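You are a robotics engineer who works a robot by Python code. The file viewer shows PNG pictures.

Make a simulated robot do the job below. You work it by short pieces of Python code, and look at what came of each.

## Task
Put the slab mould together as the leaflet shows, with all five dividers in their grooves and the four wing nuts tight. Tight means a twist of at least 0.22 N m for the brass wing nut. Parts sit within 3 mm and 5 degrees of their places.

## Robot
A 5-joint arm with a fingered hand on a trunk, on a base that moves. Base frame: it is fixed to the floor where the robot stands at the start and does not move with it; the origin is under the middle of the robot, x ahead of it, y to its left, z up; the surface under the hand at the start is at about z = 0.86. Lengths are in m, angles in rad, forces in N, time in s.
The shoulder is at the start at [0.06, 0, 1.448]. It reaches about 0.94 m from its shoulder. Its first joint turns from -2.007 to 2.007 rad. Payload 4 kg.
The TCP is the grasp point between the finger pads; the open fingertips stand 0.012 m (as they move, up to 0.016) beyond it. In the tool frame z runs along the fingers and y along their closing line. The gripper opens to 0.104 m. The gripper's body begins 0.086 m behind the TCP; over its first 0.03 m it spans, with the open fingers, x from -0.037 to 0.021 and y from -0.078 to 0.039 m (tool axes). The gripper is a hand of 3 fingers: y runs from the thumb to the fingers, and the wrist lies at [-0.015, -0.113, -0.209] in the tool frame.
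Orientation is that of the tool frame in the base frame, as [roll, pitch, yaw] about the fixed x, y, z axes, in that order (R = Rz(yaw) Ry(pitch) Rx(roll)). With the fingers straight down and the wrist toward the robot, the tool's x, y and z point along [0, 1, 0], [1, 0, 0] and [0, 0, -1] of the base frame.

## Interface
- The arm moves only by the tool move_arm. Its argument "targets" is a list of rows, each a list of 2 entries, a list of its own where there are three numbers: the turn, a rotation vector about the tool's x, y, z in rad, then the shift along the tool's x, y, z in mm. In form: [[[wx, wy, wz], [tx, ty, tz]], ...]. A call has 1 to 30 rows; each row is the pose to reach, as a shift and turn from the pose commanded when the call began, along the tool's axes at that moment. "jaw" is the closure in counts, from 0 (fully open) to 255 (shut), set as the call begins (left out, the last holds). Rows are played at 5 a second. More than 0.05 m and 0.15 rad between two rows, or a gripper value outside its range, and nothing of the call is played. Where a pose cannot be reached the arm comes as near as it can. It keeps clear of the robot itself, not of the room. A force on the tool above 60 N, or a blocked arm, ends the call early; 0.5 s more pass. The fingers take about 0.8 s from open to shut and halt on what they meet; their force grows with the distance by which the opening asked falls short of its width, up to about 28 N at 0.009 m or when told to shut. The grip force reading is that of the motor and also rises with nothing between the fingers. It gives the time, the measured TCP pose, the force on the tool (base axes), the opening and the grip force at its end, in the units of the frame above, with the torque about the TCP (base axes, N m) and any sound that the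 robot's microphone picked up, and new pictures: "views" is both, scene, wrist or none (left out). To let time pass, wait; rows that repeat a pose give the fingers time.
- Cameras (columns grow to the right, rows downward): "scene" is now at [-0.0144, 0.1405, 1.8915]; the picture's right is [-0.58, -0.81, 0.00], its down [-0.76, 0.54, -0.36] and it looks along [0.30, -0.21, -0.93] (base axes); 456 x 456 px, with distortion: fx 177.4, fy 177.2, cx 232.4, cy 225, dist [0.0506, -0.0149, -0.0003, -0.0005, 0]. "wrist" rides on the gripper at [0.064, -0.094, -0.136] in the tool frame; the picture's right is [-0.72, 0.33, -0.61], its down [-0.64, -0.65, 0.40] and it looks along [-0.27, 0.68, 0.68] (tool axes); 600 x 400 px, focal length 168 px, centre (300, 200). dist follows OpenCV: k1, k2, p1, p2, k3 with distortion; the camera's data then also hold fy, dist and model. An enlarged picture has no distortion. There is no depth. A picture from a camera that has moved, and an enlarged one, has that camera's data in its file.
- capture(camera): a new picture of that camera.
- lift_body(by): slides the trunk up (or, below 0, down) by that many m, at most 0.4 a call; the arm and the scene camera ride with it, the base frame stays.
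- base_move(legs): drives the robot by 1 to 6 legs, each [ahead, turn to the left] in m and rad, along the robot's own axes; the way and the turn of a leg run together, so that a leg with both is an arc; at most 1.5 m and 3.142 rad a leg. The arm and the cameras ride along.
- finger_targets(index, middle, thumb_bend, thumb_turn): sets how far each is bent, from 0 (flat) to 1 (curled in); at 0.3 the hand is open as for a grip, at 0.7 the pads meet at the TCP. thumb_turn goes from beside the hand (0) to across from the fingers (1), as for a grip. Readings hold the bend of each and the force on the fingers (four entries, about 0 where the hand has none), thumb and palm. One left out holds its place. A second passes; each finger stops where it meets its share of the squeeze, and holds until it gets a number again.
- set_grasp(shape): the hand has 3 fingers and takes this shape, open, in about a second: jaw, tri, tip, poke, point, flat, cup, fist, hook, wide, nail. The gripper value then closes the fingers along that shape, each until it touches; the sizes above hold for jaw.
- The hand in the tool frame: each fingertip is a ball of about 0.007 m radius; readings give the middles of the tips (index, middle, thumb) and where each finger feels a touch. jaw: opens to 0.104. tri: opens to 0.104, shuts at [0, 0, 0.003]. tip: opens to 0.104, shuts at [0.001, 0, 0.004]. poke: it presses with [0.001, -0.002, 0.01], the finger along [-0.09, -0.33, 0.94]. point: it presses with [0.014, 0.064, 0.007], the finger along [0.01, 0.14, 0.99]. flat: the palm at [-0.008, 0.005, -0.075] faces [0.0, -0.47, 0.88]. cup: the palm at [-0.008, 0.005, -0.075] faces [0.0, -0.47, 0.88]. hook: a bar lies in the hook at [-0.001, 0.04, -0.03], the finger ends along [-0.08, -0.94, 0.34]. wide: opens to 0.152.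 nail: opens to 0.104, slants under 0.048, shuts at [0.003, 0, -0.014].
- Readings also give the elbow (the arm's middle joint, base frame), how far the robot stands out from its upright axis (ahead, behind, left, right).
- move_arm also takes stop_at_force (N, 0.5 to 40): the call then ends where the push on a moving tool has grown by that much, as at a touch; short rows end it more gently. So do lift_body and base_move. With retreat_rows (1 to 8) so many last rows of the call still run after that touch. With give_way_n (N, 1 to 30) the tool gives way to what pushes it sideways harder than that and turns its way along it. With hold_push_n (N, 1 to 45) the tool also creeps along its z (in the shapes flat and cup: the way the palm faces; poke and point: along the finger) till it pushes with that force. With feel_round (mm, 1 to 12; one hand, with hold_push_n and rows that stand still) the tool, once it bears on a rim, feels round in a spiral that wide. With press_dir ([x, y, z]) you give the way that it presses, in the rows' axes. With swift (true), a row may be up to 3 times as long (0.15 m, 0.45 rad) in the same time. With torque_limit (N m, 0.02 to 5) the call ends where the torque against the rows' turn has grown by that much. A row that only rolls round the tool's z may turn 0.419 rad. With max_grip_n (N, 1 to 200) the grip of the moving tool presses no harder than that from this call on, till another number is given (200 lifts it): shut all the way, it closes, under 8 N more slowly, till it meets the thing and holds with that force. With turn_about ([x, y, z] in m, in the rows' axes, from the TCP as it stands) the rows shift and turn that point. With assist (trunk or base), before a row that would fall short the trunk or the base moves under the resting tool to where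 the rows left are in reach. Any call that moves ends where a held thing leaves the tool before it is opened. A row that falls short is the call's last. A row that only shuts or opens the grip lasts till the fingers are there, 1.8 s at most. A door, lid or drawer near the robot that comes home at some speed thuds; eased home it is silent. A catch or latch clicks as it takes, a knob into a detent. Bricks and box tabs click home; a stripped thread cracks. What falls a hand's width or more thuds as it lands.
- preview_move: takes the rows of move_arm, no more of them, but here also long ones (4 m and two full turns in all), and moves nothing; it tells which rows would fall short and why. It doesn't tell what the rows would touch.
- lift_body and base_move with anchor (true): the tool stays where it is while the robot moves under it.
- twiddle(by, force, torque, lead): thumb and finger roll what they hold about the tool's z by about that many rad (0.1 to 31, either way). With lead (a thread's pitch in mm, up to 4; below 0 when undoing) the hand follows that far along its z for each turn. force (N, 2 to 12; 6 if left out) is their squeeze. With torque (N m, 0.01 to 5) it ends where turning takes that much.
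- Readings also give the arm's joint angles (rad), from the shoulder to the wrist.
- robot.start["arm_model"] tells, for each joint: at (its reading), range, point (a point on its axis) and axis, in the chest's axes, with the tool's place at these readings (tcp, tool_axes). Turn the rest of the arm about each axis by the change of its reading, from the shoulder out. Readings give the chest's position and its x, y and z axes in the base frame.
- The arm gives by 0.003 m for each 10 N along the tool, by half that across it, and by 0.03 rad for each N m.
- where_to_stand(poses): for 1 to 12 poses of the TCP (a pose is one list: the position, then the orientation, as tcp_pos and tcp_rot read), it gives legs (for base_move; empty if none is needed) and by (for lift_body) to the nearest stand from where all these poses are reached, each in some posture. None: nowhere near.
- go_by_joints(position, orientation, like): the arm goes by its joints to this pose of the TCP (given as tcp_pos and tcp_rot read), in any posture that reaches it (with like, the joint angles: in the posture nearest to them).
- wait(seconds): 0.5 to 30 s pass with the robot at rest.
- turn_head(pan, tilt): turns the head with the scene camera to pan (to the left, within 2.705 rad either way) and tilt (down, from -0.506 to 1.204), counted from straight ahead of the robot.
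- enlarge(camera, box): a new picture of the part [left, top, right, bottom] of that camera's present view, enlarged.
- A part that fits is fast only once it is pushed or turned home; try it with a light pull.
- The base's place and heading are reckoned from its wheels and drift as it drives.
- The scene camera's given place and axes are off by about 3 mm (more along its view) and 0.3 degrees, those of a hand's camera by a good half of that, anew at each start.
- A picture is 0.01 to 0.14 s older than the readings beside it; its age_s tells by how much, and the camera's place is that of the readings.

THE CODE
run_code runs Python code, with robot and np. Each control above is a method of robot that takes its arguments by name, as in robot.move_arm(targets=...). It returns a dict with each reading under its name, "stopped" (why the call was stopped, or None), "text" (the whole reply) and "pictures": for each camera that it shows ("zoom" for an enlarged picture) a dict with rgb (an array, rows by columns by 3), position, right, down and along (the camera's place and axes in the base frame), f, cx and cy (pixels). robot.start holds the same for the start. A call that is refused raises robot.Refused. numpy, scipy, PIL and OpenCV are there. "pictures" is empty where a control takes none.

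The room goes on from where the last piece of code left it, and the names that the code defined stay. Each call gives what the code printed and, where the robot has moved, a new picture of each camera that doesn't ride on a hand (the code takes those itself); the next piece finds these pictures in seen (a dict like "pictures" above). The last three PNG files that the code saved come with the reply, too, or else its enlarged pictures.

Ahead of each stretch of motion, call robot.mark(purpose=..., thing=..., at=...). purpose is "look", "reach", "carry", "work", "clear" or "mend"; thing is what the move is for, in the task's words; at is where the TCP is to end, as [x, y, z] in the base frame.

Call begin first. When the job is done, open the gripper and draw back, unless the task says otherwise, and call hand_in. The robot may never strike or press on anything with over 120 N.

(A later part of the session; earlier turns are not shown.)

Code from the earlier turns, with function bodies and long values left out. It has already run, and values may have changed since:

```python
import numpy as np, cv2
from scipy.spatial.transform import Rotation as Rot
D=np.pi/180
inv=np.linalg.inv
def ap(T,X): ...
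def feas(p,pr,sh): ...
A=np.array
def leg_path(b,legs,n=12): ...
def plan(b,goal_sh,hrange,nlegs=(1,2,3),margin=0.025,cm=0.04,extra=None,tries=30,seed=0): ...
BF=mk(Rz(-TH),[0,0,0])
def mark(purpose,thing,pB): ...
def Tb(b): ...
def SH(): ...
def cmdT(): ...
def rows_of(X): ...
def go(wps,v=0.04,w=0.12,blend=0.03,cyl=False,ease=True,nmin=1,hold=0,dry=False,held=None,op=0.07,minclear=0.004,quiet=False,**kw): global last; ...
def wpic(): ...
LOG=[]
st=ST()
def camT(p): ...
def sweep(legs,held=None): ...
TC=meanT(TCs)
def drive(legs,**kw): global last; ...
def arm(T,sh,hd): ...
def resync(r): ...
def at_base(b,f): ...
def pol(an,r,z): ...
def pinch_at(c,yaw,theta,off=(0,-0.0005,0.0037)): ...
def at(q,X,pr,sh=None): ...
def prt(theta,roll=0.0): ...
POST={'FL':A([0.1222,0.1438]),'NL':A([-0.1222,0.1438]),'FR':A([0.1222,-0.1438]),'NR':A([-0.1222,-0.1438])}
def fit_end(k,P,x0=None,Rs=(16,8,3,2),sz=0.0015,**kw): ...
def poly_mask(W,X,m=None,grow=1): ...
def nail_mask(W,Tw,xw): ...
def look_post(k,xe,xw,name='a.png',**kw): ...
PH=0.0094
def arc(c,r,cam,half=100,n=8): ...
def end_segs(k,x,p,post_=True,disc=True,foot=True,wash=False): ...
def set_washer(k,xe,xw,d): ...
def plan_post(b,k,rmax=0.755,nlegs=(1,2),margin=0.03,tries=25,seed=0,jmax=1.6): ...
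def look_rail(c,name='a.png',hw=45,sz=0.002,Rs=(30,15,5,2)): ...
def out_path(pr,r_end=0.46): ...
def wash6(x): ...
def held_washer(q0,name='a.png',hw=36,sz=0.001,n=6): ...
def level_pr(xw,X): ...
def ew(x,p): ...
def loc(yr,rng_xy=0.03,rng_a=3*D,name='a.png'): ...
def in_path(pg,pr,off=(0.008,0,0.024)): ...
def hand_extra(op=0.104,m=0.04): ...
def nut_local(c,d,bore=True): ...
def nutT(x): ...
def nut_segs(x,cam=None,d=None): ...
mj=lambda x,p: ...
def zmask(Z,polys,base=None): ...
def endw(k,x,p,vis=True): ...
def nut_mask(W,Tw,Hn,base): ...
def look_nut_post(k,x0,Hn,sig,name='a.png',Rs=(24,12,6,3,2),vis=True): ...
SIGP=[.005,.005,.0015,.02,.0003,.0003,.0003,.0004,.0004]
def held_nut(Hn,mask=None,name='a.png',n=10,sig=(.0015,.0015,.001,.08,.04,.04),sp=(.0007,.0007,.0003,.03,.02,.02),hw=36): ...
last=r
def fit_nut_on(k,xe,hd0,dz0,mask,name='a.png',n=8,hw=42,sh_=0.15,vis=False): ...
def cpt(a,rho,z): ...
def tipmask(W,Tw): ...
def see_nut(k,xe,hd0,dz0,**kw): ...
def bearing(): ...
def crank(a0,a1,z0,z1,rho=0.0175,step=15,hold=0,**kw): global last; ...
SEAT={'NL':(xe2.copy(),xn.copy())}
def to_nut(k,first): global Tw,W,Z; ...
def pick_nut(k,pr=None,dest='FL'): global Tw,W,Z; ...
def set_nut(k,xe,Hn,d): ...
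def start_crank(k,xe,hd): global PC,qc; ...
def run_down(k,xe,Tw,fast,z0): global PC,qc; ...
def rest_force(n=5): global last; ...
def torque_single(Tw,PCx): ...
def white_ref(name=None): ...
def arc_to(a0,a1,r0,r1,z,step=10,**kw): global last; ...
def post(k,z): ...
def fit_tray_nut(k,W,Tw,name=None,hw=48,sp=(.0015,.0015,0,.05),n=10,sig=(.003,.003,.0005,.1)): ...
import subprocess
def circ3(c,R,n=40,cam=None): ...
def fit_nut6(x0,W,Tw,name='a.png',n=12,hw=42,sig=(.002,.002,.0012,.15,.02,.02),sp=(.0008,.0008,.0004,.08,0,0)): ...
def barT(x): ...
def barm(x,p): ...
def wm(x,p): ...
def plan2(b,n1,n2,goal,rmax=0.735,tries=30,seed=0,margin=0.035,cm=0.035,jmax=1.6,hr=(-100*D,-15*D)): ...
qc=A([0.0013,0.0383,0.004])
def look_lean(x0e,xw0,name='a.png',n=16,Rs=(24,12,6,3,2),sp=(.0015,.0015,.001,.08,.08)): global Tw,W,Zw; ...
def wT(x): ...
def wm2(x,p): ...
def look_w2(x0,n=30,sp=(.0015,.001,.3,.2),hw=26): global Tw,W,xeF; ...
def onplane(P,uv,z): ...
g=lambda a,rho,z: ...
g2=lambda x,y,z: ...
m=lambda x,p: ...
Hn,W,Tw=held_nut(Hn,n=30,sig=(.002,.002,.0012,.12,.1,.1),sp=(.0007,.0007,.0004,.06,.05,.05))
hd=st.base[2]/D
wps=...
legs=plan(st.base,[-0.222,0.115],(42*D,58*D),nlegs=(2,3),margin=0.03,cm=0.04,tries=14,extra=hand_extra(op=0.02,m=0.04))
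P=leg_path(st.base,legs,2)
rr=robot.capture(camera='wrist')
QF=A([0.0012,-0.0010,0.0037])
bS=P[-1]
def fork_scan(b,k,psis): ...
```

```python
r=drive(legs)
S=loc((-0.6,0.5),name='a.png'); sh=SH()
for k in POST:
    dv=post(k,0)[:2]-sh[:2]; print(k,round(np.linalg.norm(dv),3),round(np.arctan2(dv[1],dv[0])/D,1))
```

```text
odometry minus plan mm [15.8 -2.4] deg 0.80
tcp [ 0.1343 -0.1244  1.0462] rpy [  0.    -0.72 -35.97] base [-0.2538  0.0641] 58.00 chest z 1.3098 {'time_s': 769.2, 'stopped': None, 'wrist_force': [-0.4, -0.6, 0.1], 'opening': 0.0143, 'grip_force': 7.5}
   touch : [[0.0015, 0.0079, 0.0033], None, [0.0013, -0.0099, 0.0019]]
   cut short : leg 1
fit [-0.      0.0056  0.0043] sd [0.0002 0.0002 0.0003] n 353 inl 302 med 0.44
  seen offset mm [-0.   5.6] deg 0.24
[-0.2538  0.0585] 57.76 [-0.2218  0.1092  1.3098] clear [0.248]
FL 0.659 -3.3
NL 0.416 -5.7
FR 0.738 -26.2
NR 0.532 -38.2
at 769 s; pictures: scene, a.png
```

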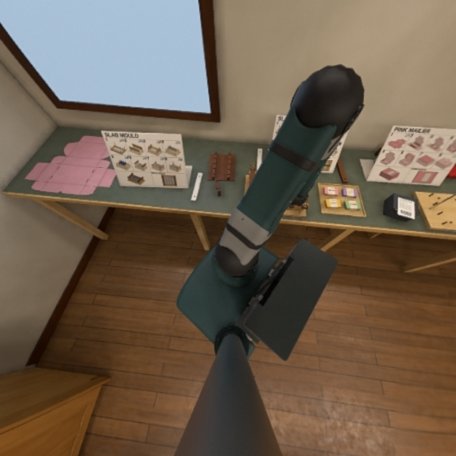

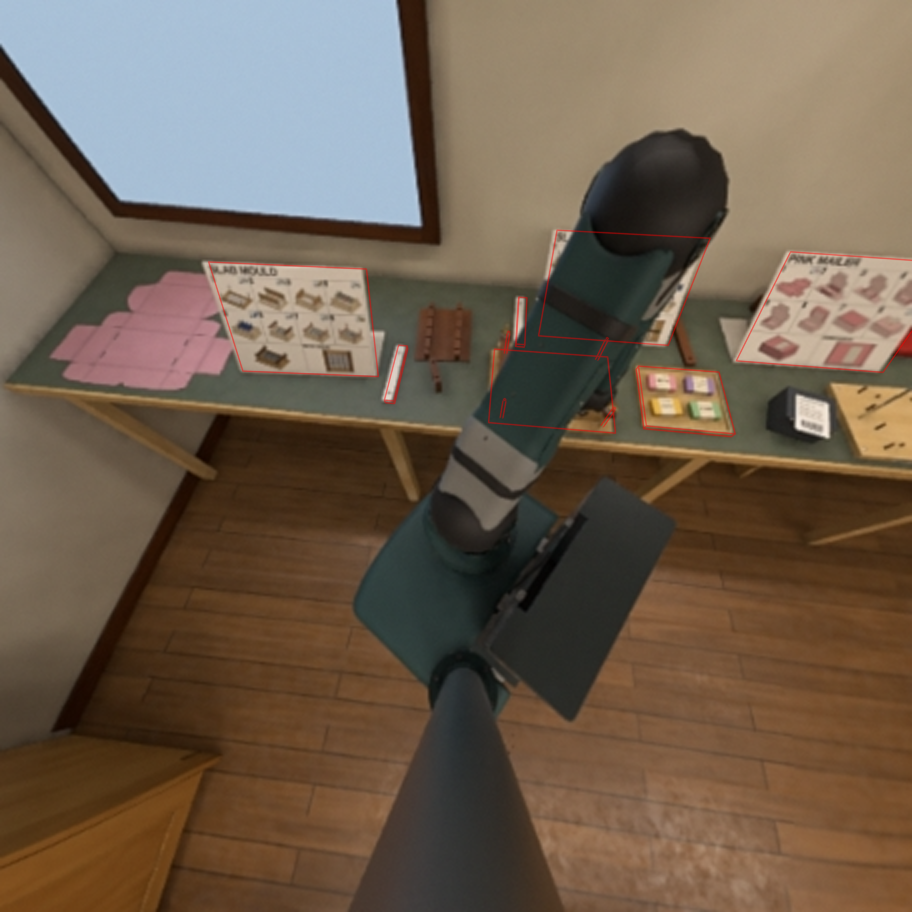

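```python
k='FR'
Hn,W,Tw=held_nut(Hn,n=24,sig=(.002,.002,.0012,.12,.1,.1),sp=(.0006,.0006,.0004,.05,.04,.04),name=None)
p1,pr1=at(Hn[:3,3],post(k,0.0948+0.030)+[0.002,0,0],prt(0.0))
r=go([(p1+[-0.03,0.012,0.02],pr1),(p1,pr1)],v=0.05,cyl=True,op=0.02)
xe,Hn,d=look_nut_post(k,A([*post(k,0.0948),0.008,0,-0.0004,PH,0,0])+[0.002,0,0,0,0,0,0,0,0],Hn,SIGP)
```

```text
nut [18, 18, 18, 18, 18] foot in hand [ 3.5 -1.5 11.7] axis [ 0.04  -0.007  0.999] hd 4 tilt [ 1.6 -1.7]
rows 9 Lmax 0.633 qmin [ 1.49  0.52  1.08 -0.4  -0.  ] qmax [1.63 1.15 2.35 0.26 0.  ] {}
tcp [ 0.4413 -0.2186  1.0153] rpy [  0.17   0.21 -27.5 ] base [-0.2543  0.0584] 57.74 chest z 1.3113 {'time_s': 771.4, 'stopped': None, 'wrist_force': [0.9, -0.2, -0.4], 'wrist_torque': [0.0, 0.02, 0.0], 'opening': 0.0143, 'grip_force': 8.0, 'finger forces': [6.7, 0.0, 0.1, 0.1, 6.1, 0.0]}
   touch : [[0.0022, 0.0076, 0.0044], None, [0.0021, -0.0081, 0.0019]]
   joints allow a turn about the tool's z of : [0.0, 0.0]
  meas-cmd mm [-0.9  1.4  0.8] deg [0.25 0.1  0.04] q [1.487 1.154 1.08  0.267 0.002]
nut [16, 16, 15, 15, 15] foot in hand [ 3.5 -1.1 11.8] axis [0.038 0.002 0.999] hd 11 tilt [ 1.9 -1.3]
fit [ 0.4439 -0.2174  0.9725  0.0081  0.     -0.0005  0.0093  0.0002 -0.    ] sd [0.0002 0.0003 0.0004 0.0008 0.0002 0.0002 0.0003 0.0002 0.0002] n 174 inl 165 med 0.15
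post - nut foot mm [  0.5  -1.7 -30.5]
at 771 s; pictures: scene, a.png
```

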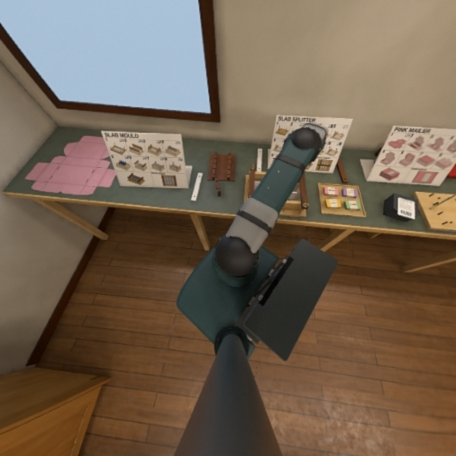

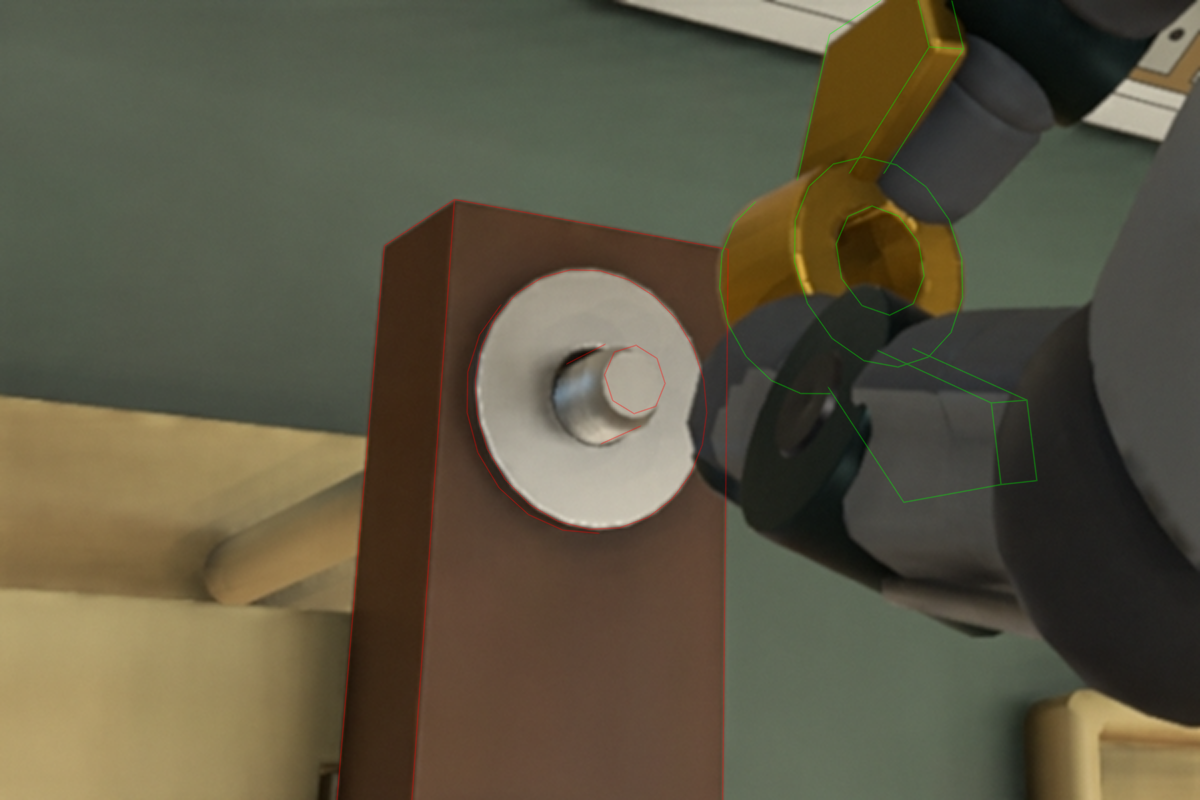

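```python
xe[1]+=0.0003; xe[5]-=0.0003; d[1]+=0.0003
xe2,Hn,d=set_nut(k,xe,Hn,d)
```

```text
nut [19, 18, 16, 15, 15] foot in hand [ 3.6 -1.2 11.7] axis [0.044 0.006 0.999] hd 11 tilt [ 1.9 -1.9]
fit [ 0.4429 -0.2177  0.9724  0.0097  0.     -0.0008  0.0093  0.0002 -0.    ] sd [0.0002 0.0002 0.0003 0.0008 0.     0.     0.     0.     0.    ] n 140 inl 129 med 0.15
post - nut foot mm [ 0.4 -1.8 -4.2]
None [-0.7, 0.7, 0.4]
tcp [ 0.4423 -0.2203  0.9817] rpy [  0.06   0.02 -27.61] base [-0.2545  0.0584] 57.74 chest z 1.3113 {'time_s': 775.5, 'stopped': None, 'wrist_force': [-1.1, -0.1, 3.1], 'wrist_torque': [-0.03, -0.01, -0.01], 'opening': 0.0147, 'grip_force': 7.8, 'finger forces': [8.1, 0.0, 0.1, 0.0, 7.1, 0.0]}
   mean force : [-1.36, 0.38, 1.91]
   touch : [[0.0022, 0.0082, 0.0042], None, [0.0019, -0.0085, 0.0027]]
   joints allow a turn about the tool's z of : [0.0, 0.0]
nut [16, 15, 15, 15, 15] foot in hand [ 2.9 -1.1 11.4] axis [0.001 0.024 1.   ] hd 10 tilt [-0.8 -1.2]
fit [ 0.4437 -0.2171  0.9736  0.0095  0.     -0.0008  0.0093  0.0002 -0.    ] sd [0.0002 0.0002 0.0003 0.0008 0.     0.     0.     0.     0.    ] n 138 inl 122 med 0.23
post - nut foot mm [ 0.5 -0.2  2. ]
with bias [-0.   0.8  3.5]
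at 775 s; pictures: scene, b.png, a.png
```

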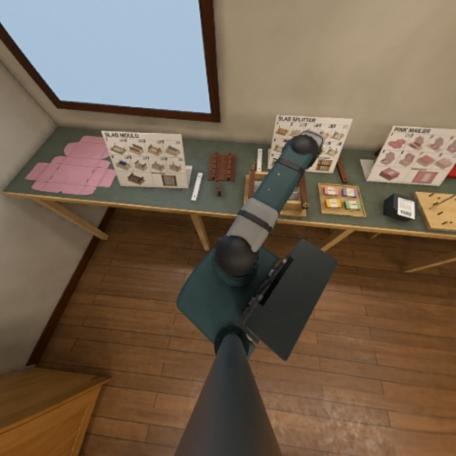

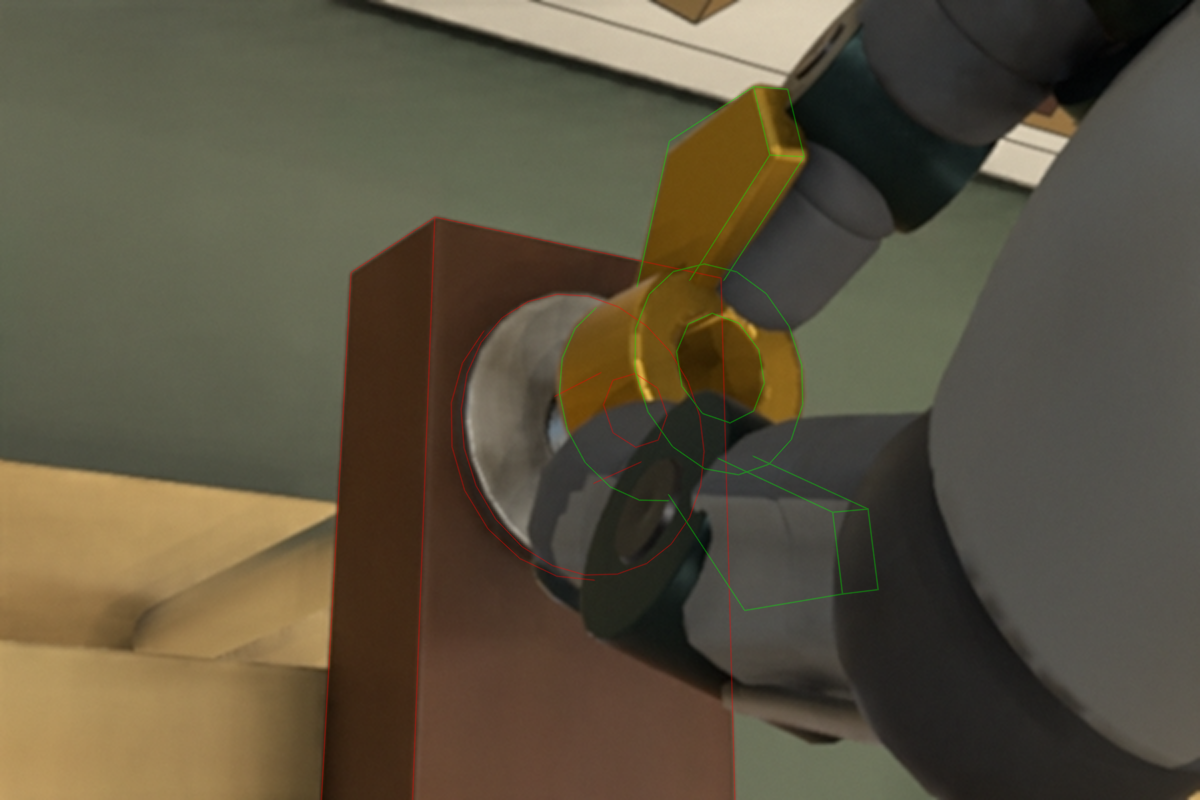

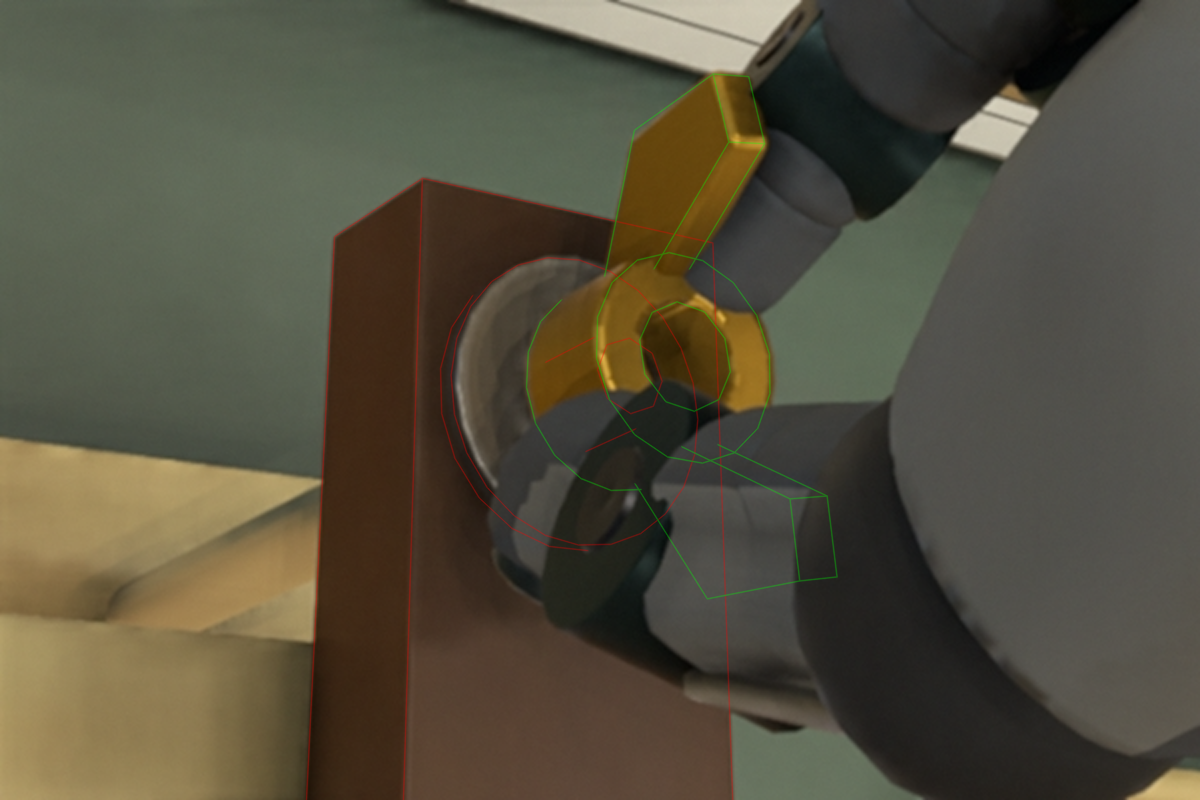

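```python
xe2,xn=start_crank(k,xe2,10*D); h0=xn[1]/D; print(xn, h0)
if abs(xn[2])<0.05 and abs(xn[3])<0.05 and xn[0]<-0.0012:
    a=bearing()[0]; a1=h0-180+30-360
    r=crank(a,a1,0.0125,0.0112,step=18,stop_at_force=4.5)
    print(bearing())
    xe2,xn,Tw=see_nut(k,xe2,(bearing()[0]-30)*D,-0.0035,n=14,sh_=0.3)
```

```text
None
scores [30, 29, 27, 27] foot below tip 2.3 mm heading 11.4 tilt [ 0.2 -1.7] off [-0.3 -0.2] post [ 0.4426 -0.2185  0.9735]
(np.float64(-24.862783252637684), np.float64(0.026448545631688358), np.float64(0.012275826220058406))
[-0.0023  0.1997  0.0041 -0.0293 -0.0003 -0.0002] 11.442188320985116
tcp [ 0.3925 -0.2115  0.9854] rpy [  0.17  -1.92 -28.82] base [-0.2541  0.0582] 57.71 chest z 1.3113 {'time_s': 783.0, 'stopped': None, 'wrist_force': [0.3, -2.6, 0.8], 'wrist_torque': [0.01, 0.0, -0.03], 'opening': 0.0647, 'grip_force': 0.1, 'finger forces': [1.9, 0.1, 0.1, 0.0, 0.0, 0.1]}
   touch : [[0.0047, 0.0342, 0.0038], None, None]
   joints allow a turn about the tool's z of : [0.0, 0.0]
(np.float64(-138.55781167939247), np.float64(0.017499999999717446), np.float64(0.011199999999999988))
scores [27, 27, 27, 27] foot below tip 3.5 mm heading -173.9 tilt [0.8 0.2] off [-0.2 -0.1] post [ 0.4425 -0.2177  0.9731]
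at 783 s; pictures: scene, b.png, a.png
```

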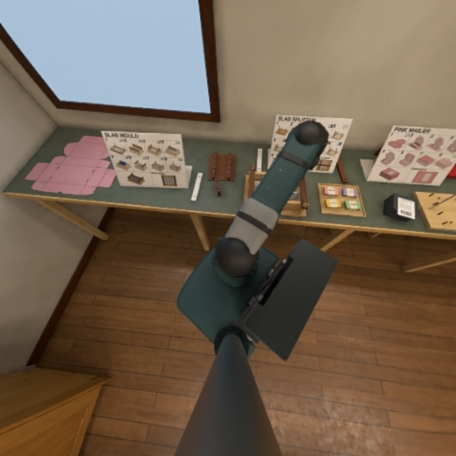

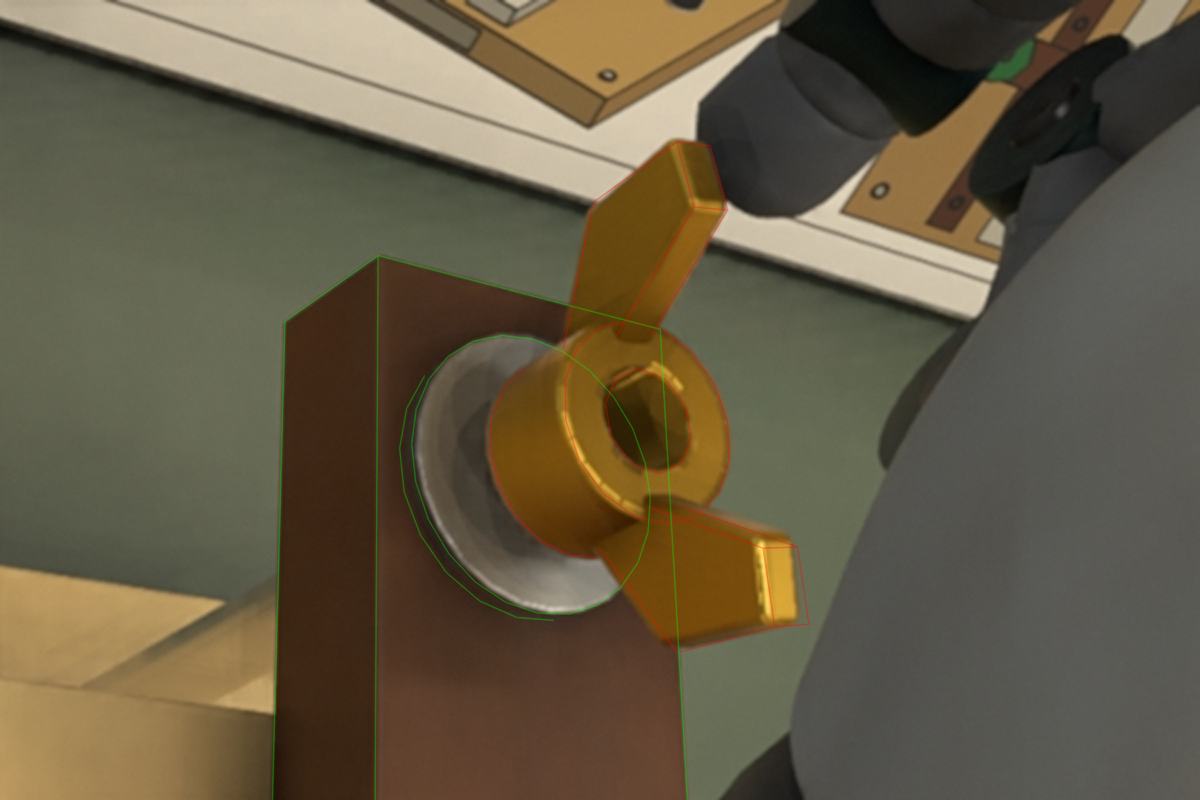

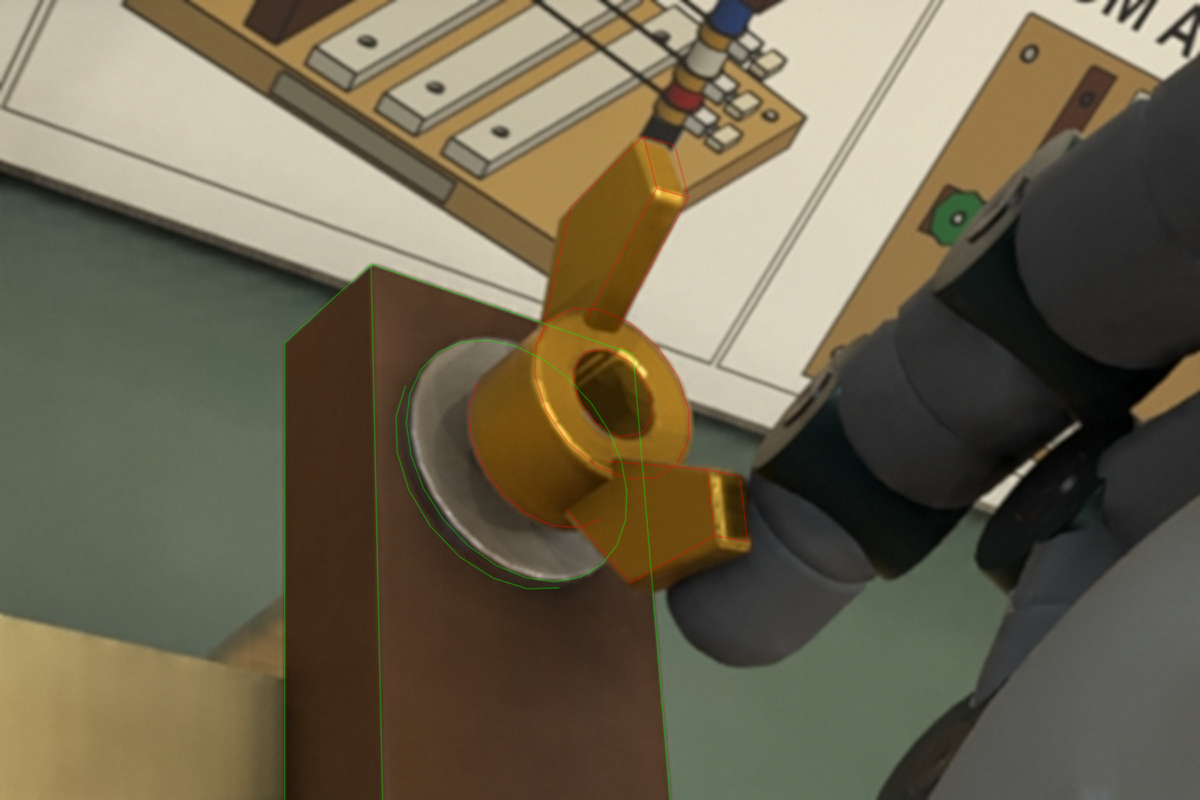

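```python
xe2,xn,Tw=run_down(k,xe2,Tw,2.5,0.0112)
print(xn[1]/D, last.get('touch'), last['finger forces'],last['wrist_force'])
```

```text
(np.float64(-145.178793194448), np.float64(0.01991765010354912), np.float64(0.010028391105495471))
tcp [ 0.4208 -0.1898  0.9834] rpy [  0.    -1.7  -26.13] base [-0.2544  0.0587] 57.75 chest z 1.3113 {'time_s': 791.2, 'stopped': None, 'wrist_force': [0.5, 1.2, 0.4], 'wrist_torque': [0.01, -0.02, 0.05], 'opening': 0.0633, 'grip_force': 0.1, 'finger forces': [1.5, 0.0, 0.0, 0.0, 0.0, 0.0]}
   touch : [[-0.0049, 0.0452, -0.0018], None, None]
   joints allow a turn about the tool's z of : [0.0, 0.0]
tcp [ 0.3989 -0.2145  0.9837] rpy [ -0.11  -2.1  -28.41] base [-0.2532  0.0575] 57.73 chest z 1.31 {'time_s': 794.4, 'stopped': "stopped in row 8: the force on the tool changed by as much as was asked; the commanded pose now lies on the row's line, as far along as the tool got", 'wrist_force': [0.6, -5.0, 0.5], 'wrist_torque': [0.0, -0.01, -0.07], 'opening': 0.0643, 'grip_force': 0.1, 'finger forces': [4.4, 0.0, 0.0, 0.0, 0.0, 0.1]}
   touch : [[0.002, 0.035, 0.004], None, None]
   joints allow a turn about the tool's z of : [0.0, 0.0]
   stopped in row 8 : the force on the tool changed by as much as was asked; the commanded pose now lies on the row's line, as far along as the tool got
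(np.float64(-122.44840725470299), np.float64(0.016727587041978586), np.float64(0.007987196350219938)) [[0.0001, 0.0389, 0.0033], [-0.0092, -0.0041, -0.0466], [-0.001, -0.0402, 0.0035]]
scores [32, 32, 31, 31] foot below tip 7.0 mm heading -152.0 tilt [1.9 0.5] off [-0.3 -0.2] post [ 0.4422 -0.2177  0.9725]
-151.97372972276457 [[0.002, 0.035, 0.004], None, None] [4.4, 0.0, 0.0, 0.0, 0.0, 0.1] [0.6, -5.0, 0.5]
at 794 s; pictures: scene, a.png
```

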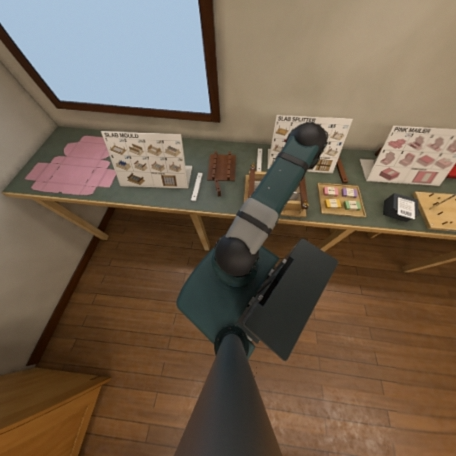

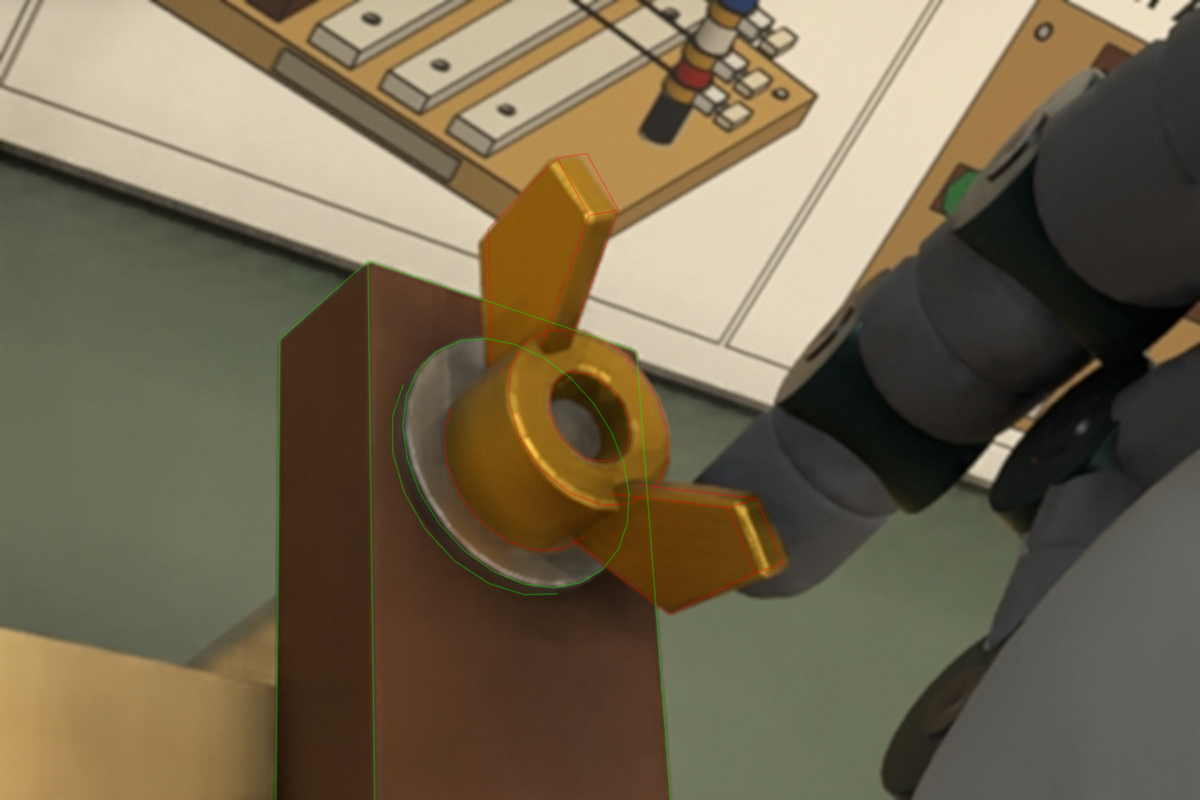

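```python
st.p=Tw[:3,3].copy(); PC=xe2[:3].copy(); a,rho,z=bearing(); print(a,rho,z)
r=arc_to(a,a-26,rho,0.0175,z,step=5,stop_at_force=4)
xe2,xn,Tw=see_nut(k,xe2,-168*D,-0.0072,n=14,sh_=0.2)
print(torque_single(Tw,xe2[:3]))
```

```text
-124.60554676348643 0.0165829437401761 0.0094812430678054
tcp [ 0.3948 -0.2138  0.9851] rpy [  0.    -2.44 -28.7 ] base [-0.2528  0.0572] 57.73 chest z 1.31 {'time_s': 796.3, 'stopped': "stopped in row 7: the force on the tool changed by as much as was asked; the commanded pose now lies on the row's line, as far along as the tool got", 'wrist_force': [0.5, -7.1, -1.0], 'wrist_torque': [0.04, 0.01, -0.03], 'opening': 0.0627, 'grip_force': 0.0, 'finger forces': [5.7, 0.0, 0.0, 0.0, 0.0, 0.0]}
   touch : [[0.0029, 0.0348, 0.0038], None, None]
   joints allow a turn about the tool's z of : [0.0, 0.0]
   stopped in row 7 : the force on the tool changed by as much as was asked; the commanded pose now lies on the row's line, as far along as the tool got
scores [34, 34, 28, 28] foot below tip 7.2 mm heading -165.8 tilt [ 2.1 -0.3] off [-0.2 -0.1] post [ 0.4437 -0.2189  0.9729]
(array([-0.0171, -0.0084,  0.0106]), array([-5.1016,  4.9633,  1.    ]), np.float64(0.1278105492826067))
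at 796 s; pictures: scene, a.png
```

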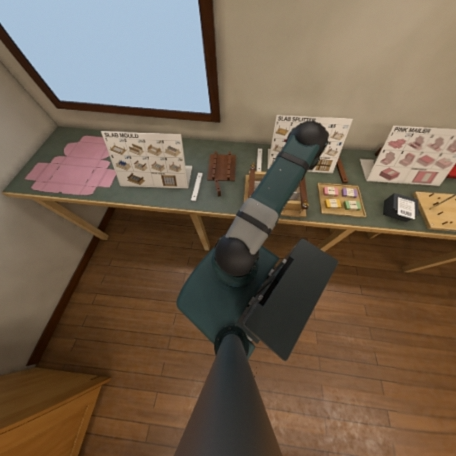

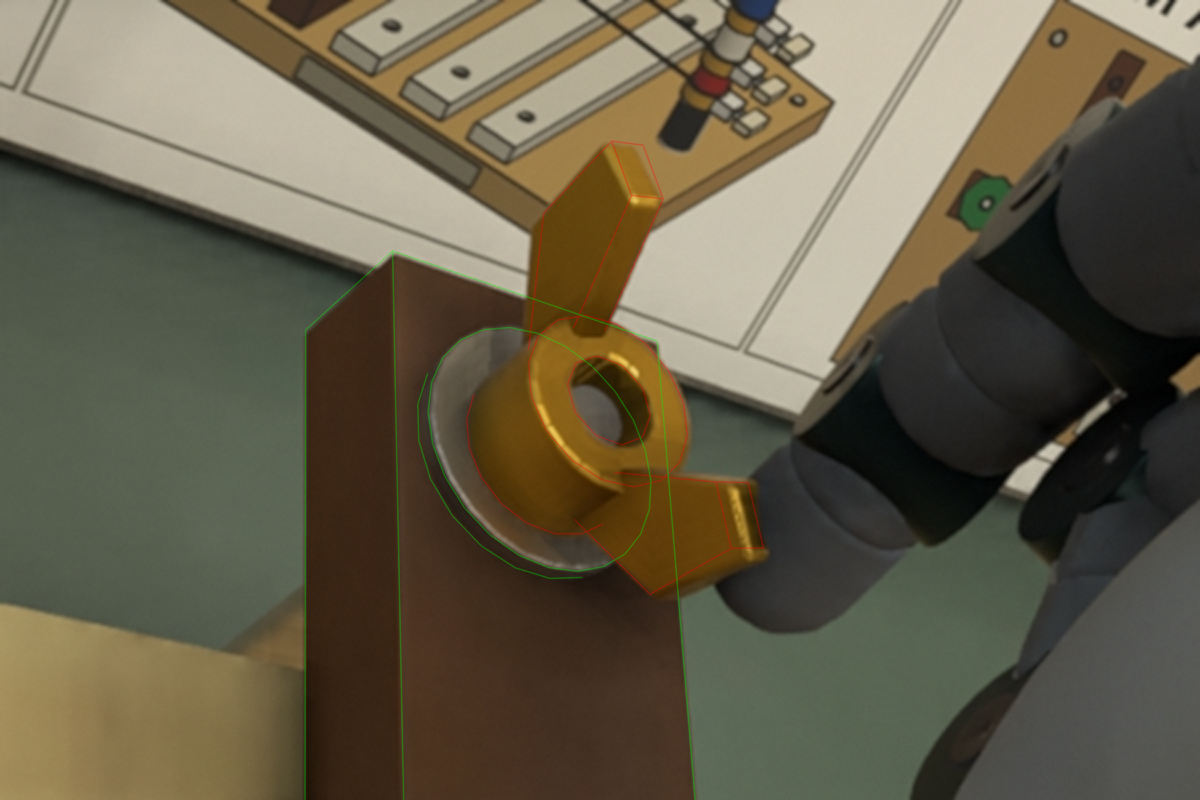

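```python
SEAT['FR']=dict(capture=11.4,turned=1437,heading=14.2,tq=0.12)
QF=A([0.0014,-0.0013,0.0037]); sh=SH()
def fork(c,psi,theta=0):
    g_,pr,phi=pinch_at(A(c),psi*D,theta*D,off=QF); return g_,pr
st.p=Tw[:3,3].copy(); PC=xe2[:3].copy(); a,rho,z=bearing()
pA=at(qc,cpt(a+14,0.019,z+0.003),st.pr)[0]
mark('clear','wing nut',pA+[0,0,0.025])
r=go([(pA,None),(pA+[0,0,0.027],None)],v=0.012,blend=0.004,op=0.063,quiet=True,ease=False)
k='FL'; FOOT={kk:post(kk,0.0948-0.0073)+[0.003,-0.001,0] for kk in POST}
psi0=-14+47
gA,prA=fork(FOOT[k]+[0,0,0.0175+0.030],psi0)
mark('reach','wing nut',gA-[0,0,0.03])
r=go([(st.p*0.5+gA*0.5+[-0.005,0,0.012],(st.pr+prA)/2),(gA,prA)],v=0.04,w=0.14,blend=0.03,op=0.03,jaw=208,max_grip_n=200)
W=wpic(); Tw=camT(W)@inv(TC)
xN=fit_nut6(A([*FOOT[k],-14*D,0,0]),W,Tw,n=24,hw=50,sig=(.004,.004,.0015,.15,.005,.005),sp=(.002,.002,.0005,.06,0,0))
print(xN[3]/D,(ap(Tw,QF)-xN[:3])*1000,last['fingertips'])
```

```text
rows 11 Lmax 0.580 qmin [ 1.04  0.9   1.39 -0.27 -0.8 ] qmax [ 1.5   1.01  1.66  0.04 -0.04] {}
tcp [0.4379 0.0768 1.0159] rpy [-31.57   0.03  33.39] base [-0.2544  0.057 ] 57.73 chest z 1.3098 {'time_s': 800.0, 'stopped': None, 'wrist_force': [0.1, 0.5, 0.3], 'wrist_torque': [-0.01, 0.02, 0.0], 'opening': 0.0164, 'grip_force': 0.0, 'finger forces': [0.1, 0.0, 0.0, 0.1, 0.0, 0.0]}
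   joints allow a turn about the tool's z of : [0.0, 0.0]
  meas-cmd mm [-1.9  5.1 -1. ] deg [0.17 0.15 0.39] q [ 1.035  0.927  1.66  -0.265 -0.799]
scores [36, 36, 36, 36, 36, 35, 35, 35, 35, 35, 34, 19, 18, 17, 16, 16, 15, 15, 15, 14, 14, 13, 12, 12]
fit [ 0.4346  0.0708  0.9676 -0.2091 -0.0018  0.0013] sd [0.0007 0.0003 0.0006 0.0033 0.0042 0.004 ] n 61 inl 46 med 0.30
-11.980339695407686 [ 1.7533  3.7665 46.9377] [[0.001, 0.016, 0.0046], [-0.0092, -0.0041, -0.0466], [-0.0004, -0.0175, 0.0022]]
at 800 s; pictures: scene, a.png
```

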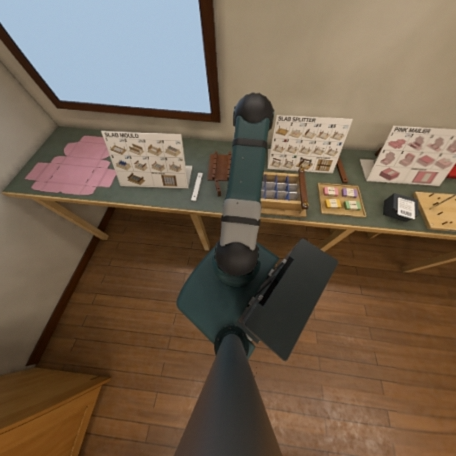

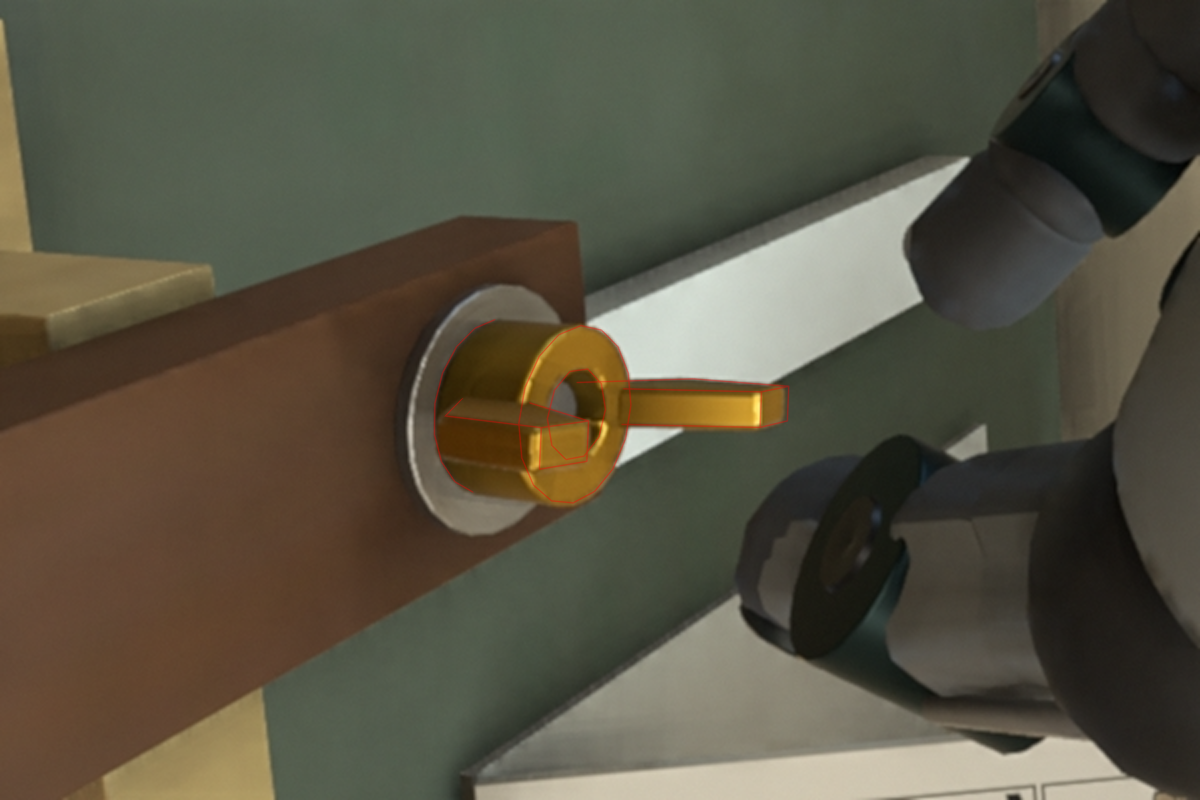

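```python
xeL=A([*(xN[:3]+[0,0,0.0073]),0.008,0,0,PH,0,0])
xeL,xn,Tw=see_nut(k,xeL,-12*D,-0.0074,n=10,sh_=0.1)
print(xeL,(ap(Tw,QF)-xeL[:3])*1000)
```

```text
scores [33, 32, 32, 32] foot below tip 7.5 mm heading -11.7 tilt [-0.4 -1.4] off [0.1 0.5] post [0.4364 0.0695 0.9736]
[ 0.4364  0.0695  0.9736  0.0058 -0.     -0.      0.0094  0.      0.    ] [-0.0126  5.008  40.9249]
at 800 s; pictures: a.png
```

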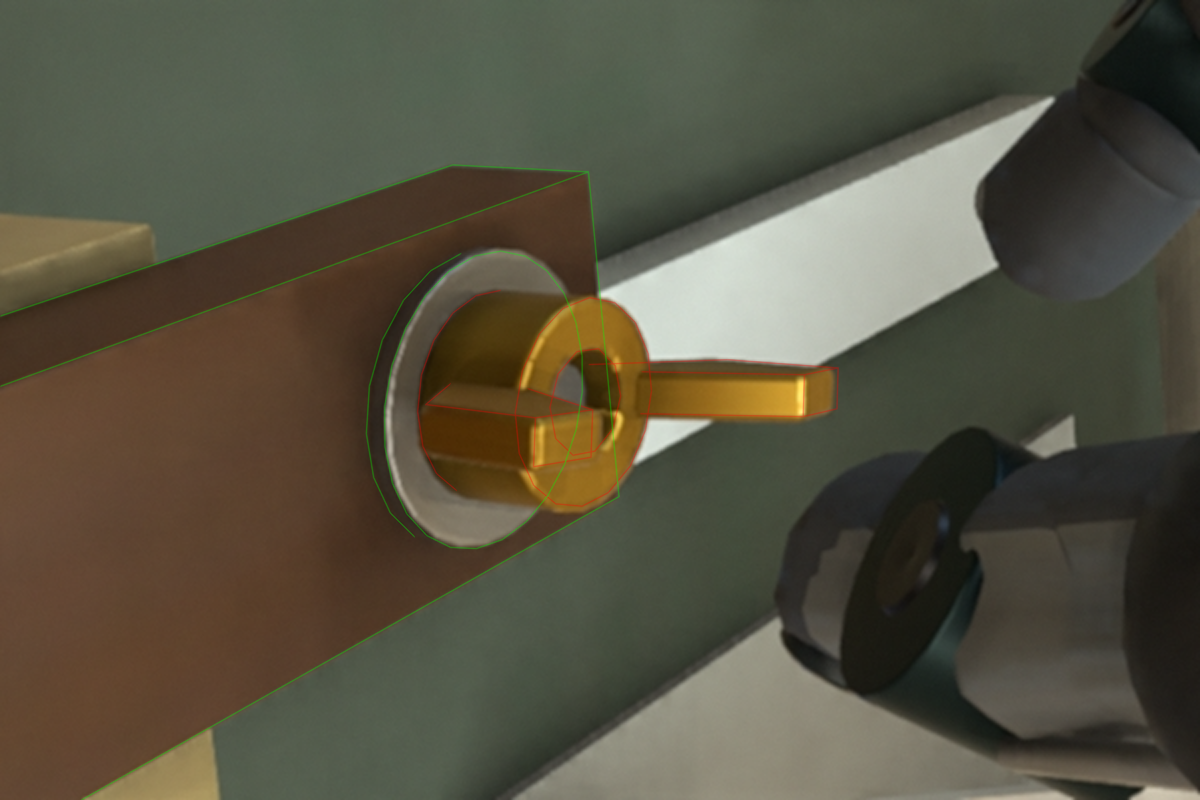

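```python
st.p=Tw[:3,3].copy(); CF=xeL[:3]+[0,0.0002,0.0102]
def side(wing,s): return s*A([np.cos((wing+90)*D),np.sin((wing+90)*D),0])
c=CF+side(-12,-0.0012)
r=go([fork(c+[0,0,0.018],33),fork(c,33)],v=0.006,blend=0.004,op=0.02,stop_at_force=3)
xeL,xn,Tw=see_nut(k,xeL,-12*D,-0.0074,n=10,sh_=0.1)
print((ap(Tw,QF)-xeL[:3])*1000,last['fingertips'])
```

```text
rows 7 Lmax 0.528 qmin [ 1.04  0.92  1.64 -0.32 -0.8 ] qmax [ 1.04  0.99  1.67 -0.27 -0.8 ] {}
tcp [0.4361 0.0703 0.9841] rpy [-31.74   0.27  32.95] base [-0.2543  0.057 ] 57.74 chest z 1.3098 {'time_s': 802.0, 'stopped': None, 'wrist_force': [-0.3, -0.2, 0.3], 'wrist_torque': [0.0, -0.02, 0.02], 'opening': 0.0164, 'grip_force': 0.1, 'finger forces': [0.0, 0.0, 0.1, 0.1, 0.0, 0.0]}
   joints allow a turn about the tool's z of : [0.0, 0.0]
  meas-cmd mm [-0.7  0.3 -3.6] deg [ 0.07  0.37 -0.05] q [ 1.044  1.     1.63  -0.309 -0.803]
scores [25, 25, 24, 24] foot below tip 7.7 mm heading -12.6 tilt [-0.6  0.2] off [0.1 0.2] post [0.4376 0.0696 0.9725]
[-0.9122 -0.5733  9.5787] [[0.001, 0.016, 0.0046], [-0.0092, -0.0041, -0.0466], [-0.0004, -0.0175, 0.0022]]
at 802 s; pictures: scene, a.png
```

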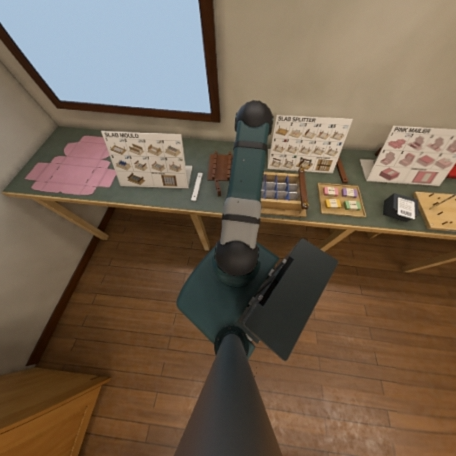

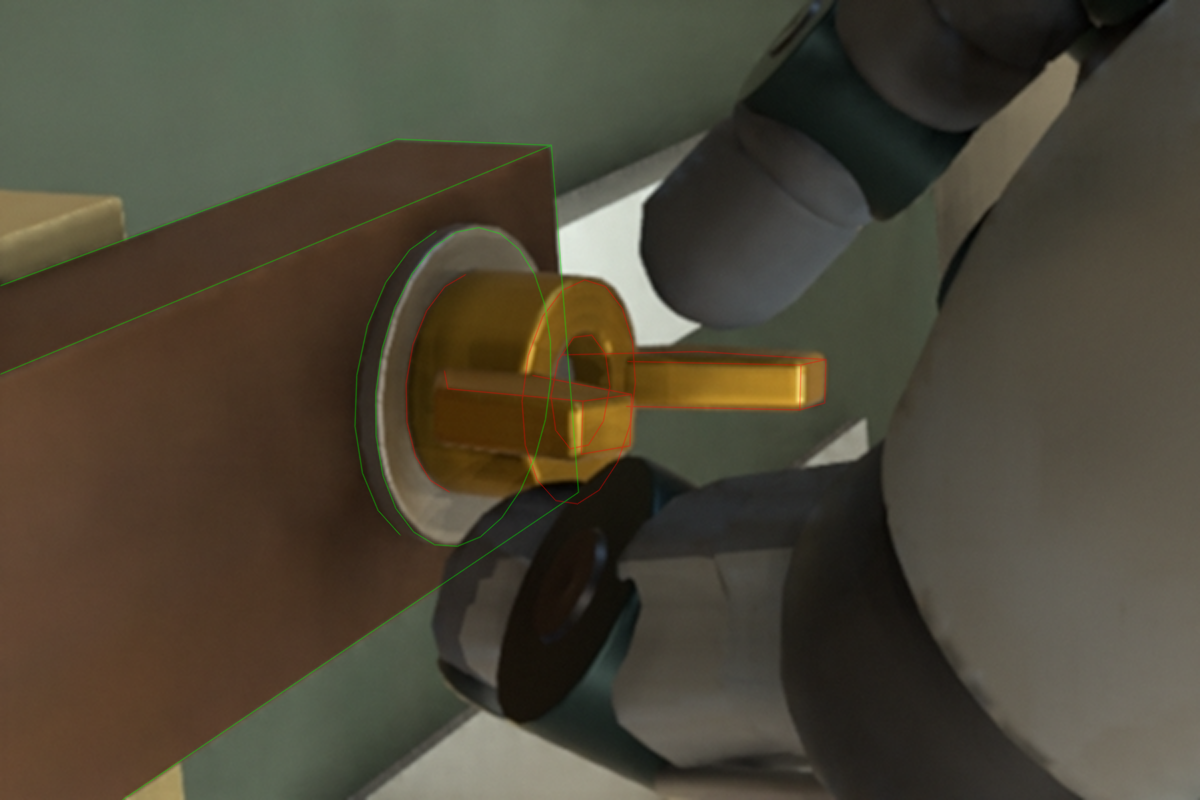

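```python
st.p=Tw[:3,3].copy(); CF=xeL[:3]+[0,0.0002,0.0100]; PSI=33.0
def fork_c(psi,adj=(0,0,0)):
    phi=pinch_at(CF,psi*D,0,off=QF)[2]
    return CF+side(psi-36,0.0012*phi/(31*D))+A(adj)
def fork_turn(psi1,step=2.0,hold=2,adj=(0,0,0),adj0=None,**kw):
    global last,PSI
    n=max(1,int(np.ceil(abs(psi1-PSI)/step))); ps=np.linspace(PSI,psi1,n+1)[1:]; adj0=adj if adj0 is None else adj0
    X=[np.r_[fork(fork_c(p_,A(adj0)+(A(adj)-A(adj0))*min(1,(i+1)/3)),p_)] for i,p_ in enumerate(ps)]; X=A(X+[X[-1]]*hold)
    r=robot.move_arm(targets=rows_of(X),**kw); last=r; LOG.append(r['text'])
    if r['stopped']:
        resync(r); y=cmdT()[:3,1]; PSI=np.arctan2(y[1],y[0])/D; print('STOP',r['stopped'][:60])
    else: st.p=X[-1,:3].copy(); st.pr=X[-1,3:].copy(); PSI=psi1
    report(r); return r
def report(r):
    F=BF[:3,:3]@A(r.get('mean force',r['wrist_force']))
    print('psi %.1f'%PSI,'F on tool',F.round(1),'Tq',r['wrist_torque'],'ff',r['finger forces'],'op',r['opening'],'tips',r['fingertips'][0],r['fingertips'][2],'touch',r.get('touch'),r.get('sound',''))
r=fork_turn(13,stop_at_force=6)
print(r['text'])
xeL,xn,Tw=see_nut(k,xeL,-18*D,-0.0075,n=10,sh_=0.15)
print((ap(Tw,QF)-xeL[:3])*1000)
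```

```text
STOP stopped in row 12: the force on the tool changed by as much 
psi 13.3 F on tool [ 0.8 -0.2 -0.1] Tq [0.03, -0.03, 0.05] ff [4.2, 0.0, 0.1, 0.0, 2.6, 0.0] op 0.0153 tips [0.0005, 0.0131, 0.0031] [-0.0001, -0.0048, -0.0001] touch [[-0.0055, 0.0137, 0.0075], None, [0.0032, -0.0129, 0.0035]] 
time_s: 806.0
tcp_pos: [0.2811, -0.1135, 0.9858]
tcp_rot: [-3.141, 0.231, 1.074]
wrist_force: [4.7, -3.1, 0.0]
mean force: [0.52, -0.69, -0.1]
wrist_torque: [0.03, -0.03, 0.05]
opening: 0.0153
grip_force: 7.2
shape: tip
bend: [0.65, 0.99, 0.65, 1.0]
finger forces: [4.2, 0.0, 0.1, 0.0, 2.6, 0.0]
fingertips: [[0.0005, 0.0131, 0.0031], [-0.0083, -0.0031, -0.0565], [-0.0001, -0.0048, -0.0001]]
touch: [[-0.0055, 0.0137, 0.0075], -, [0.0032, -0.0129, 0.0035]]
joint angles: [1.068, 1.014, 0.0, 1.497, 0.0, -0.051, -0.368]
elbow: [0.0274, 0.1399, 1.4591]
joints allow a turn about the tool's z of: [0.0, 0.0]
trunk travel left (down, up): [-0.823, 0.167]
robot x, y, heading: [-0.245, 0.34, 0.279]
stands out: [0.437, 0.286, 0.326, 0.618]
chest position: [-0.2454, 0.3399, 1.3103]
chest axes: [[0.9613, 0.2755, -0.0005], [-0.2755, 0.9613, 0.0007], [0.0007, -0.0005, 1.0]]
head pan, tilt: [-0.899, 1.1]
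stopped in row 12: the force on the tool changed by as much as was asked; the commanded pose now lies on the row's line, as far along as the tool got
scores [14, 13, 13, 13] foot below tip 8.1 mm heading -13.1 tilt [ 0.1 -0.2] off [0.2 0.3] post [0.4367 0.0712 0.9726]
[3.4626 0.2825 9.4611]
at 806 s; pictures: scene, a.png
```

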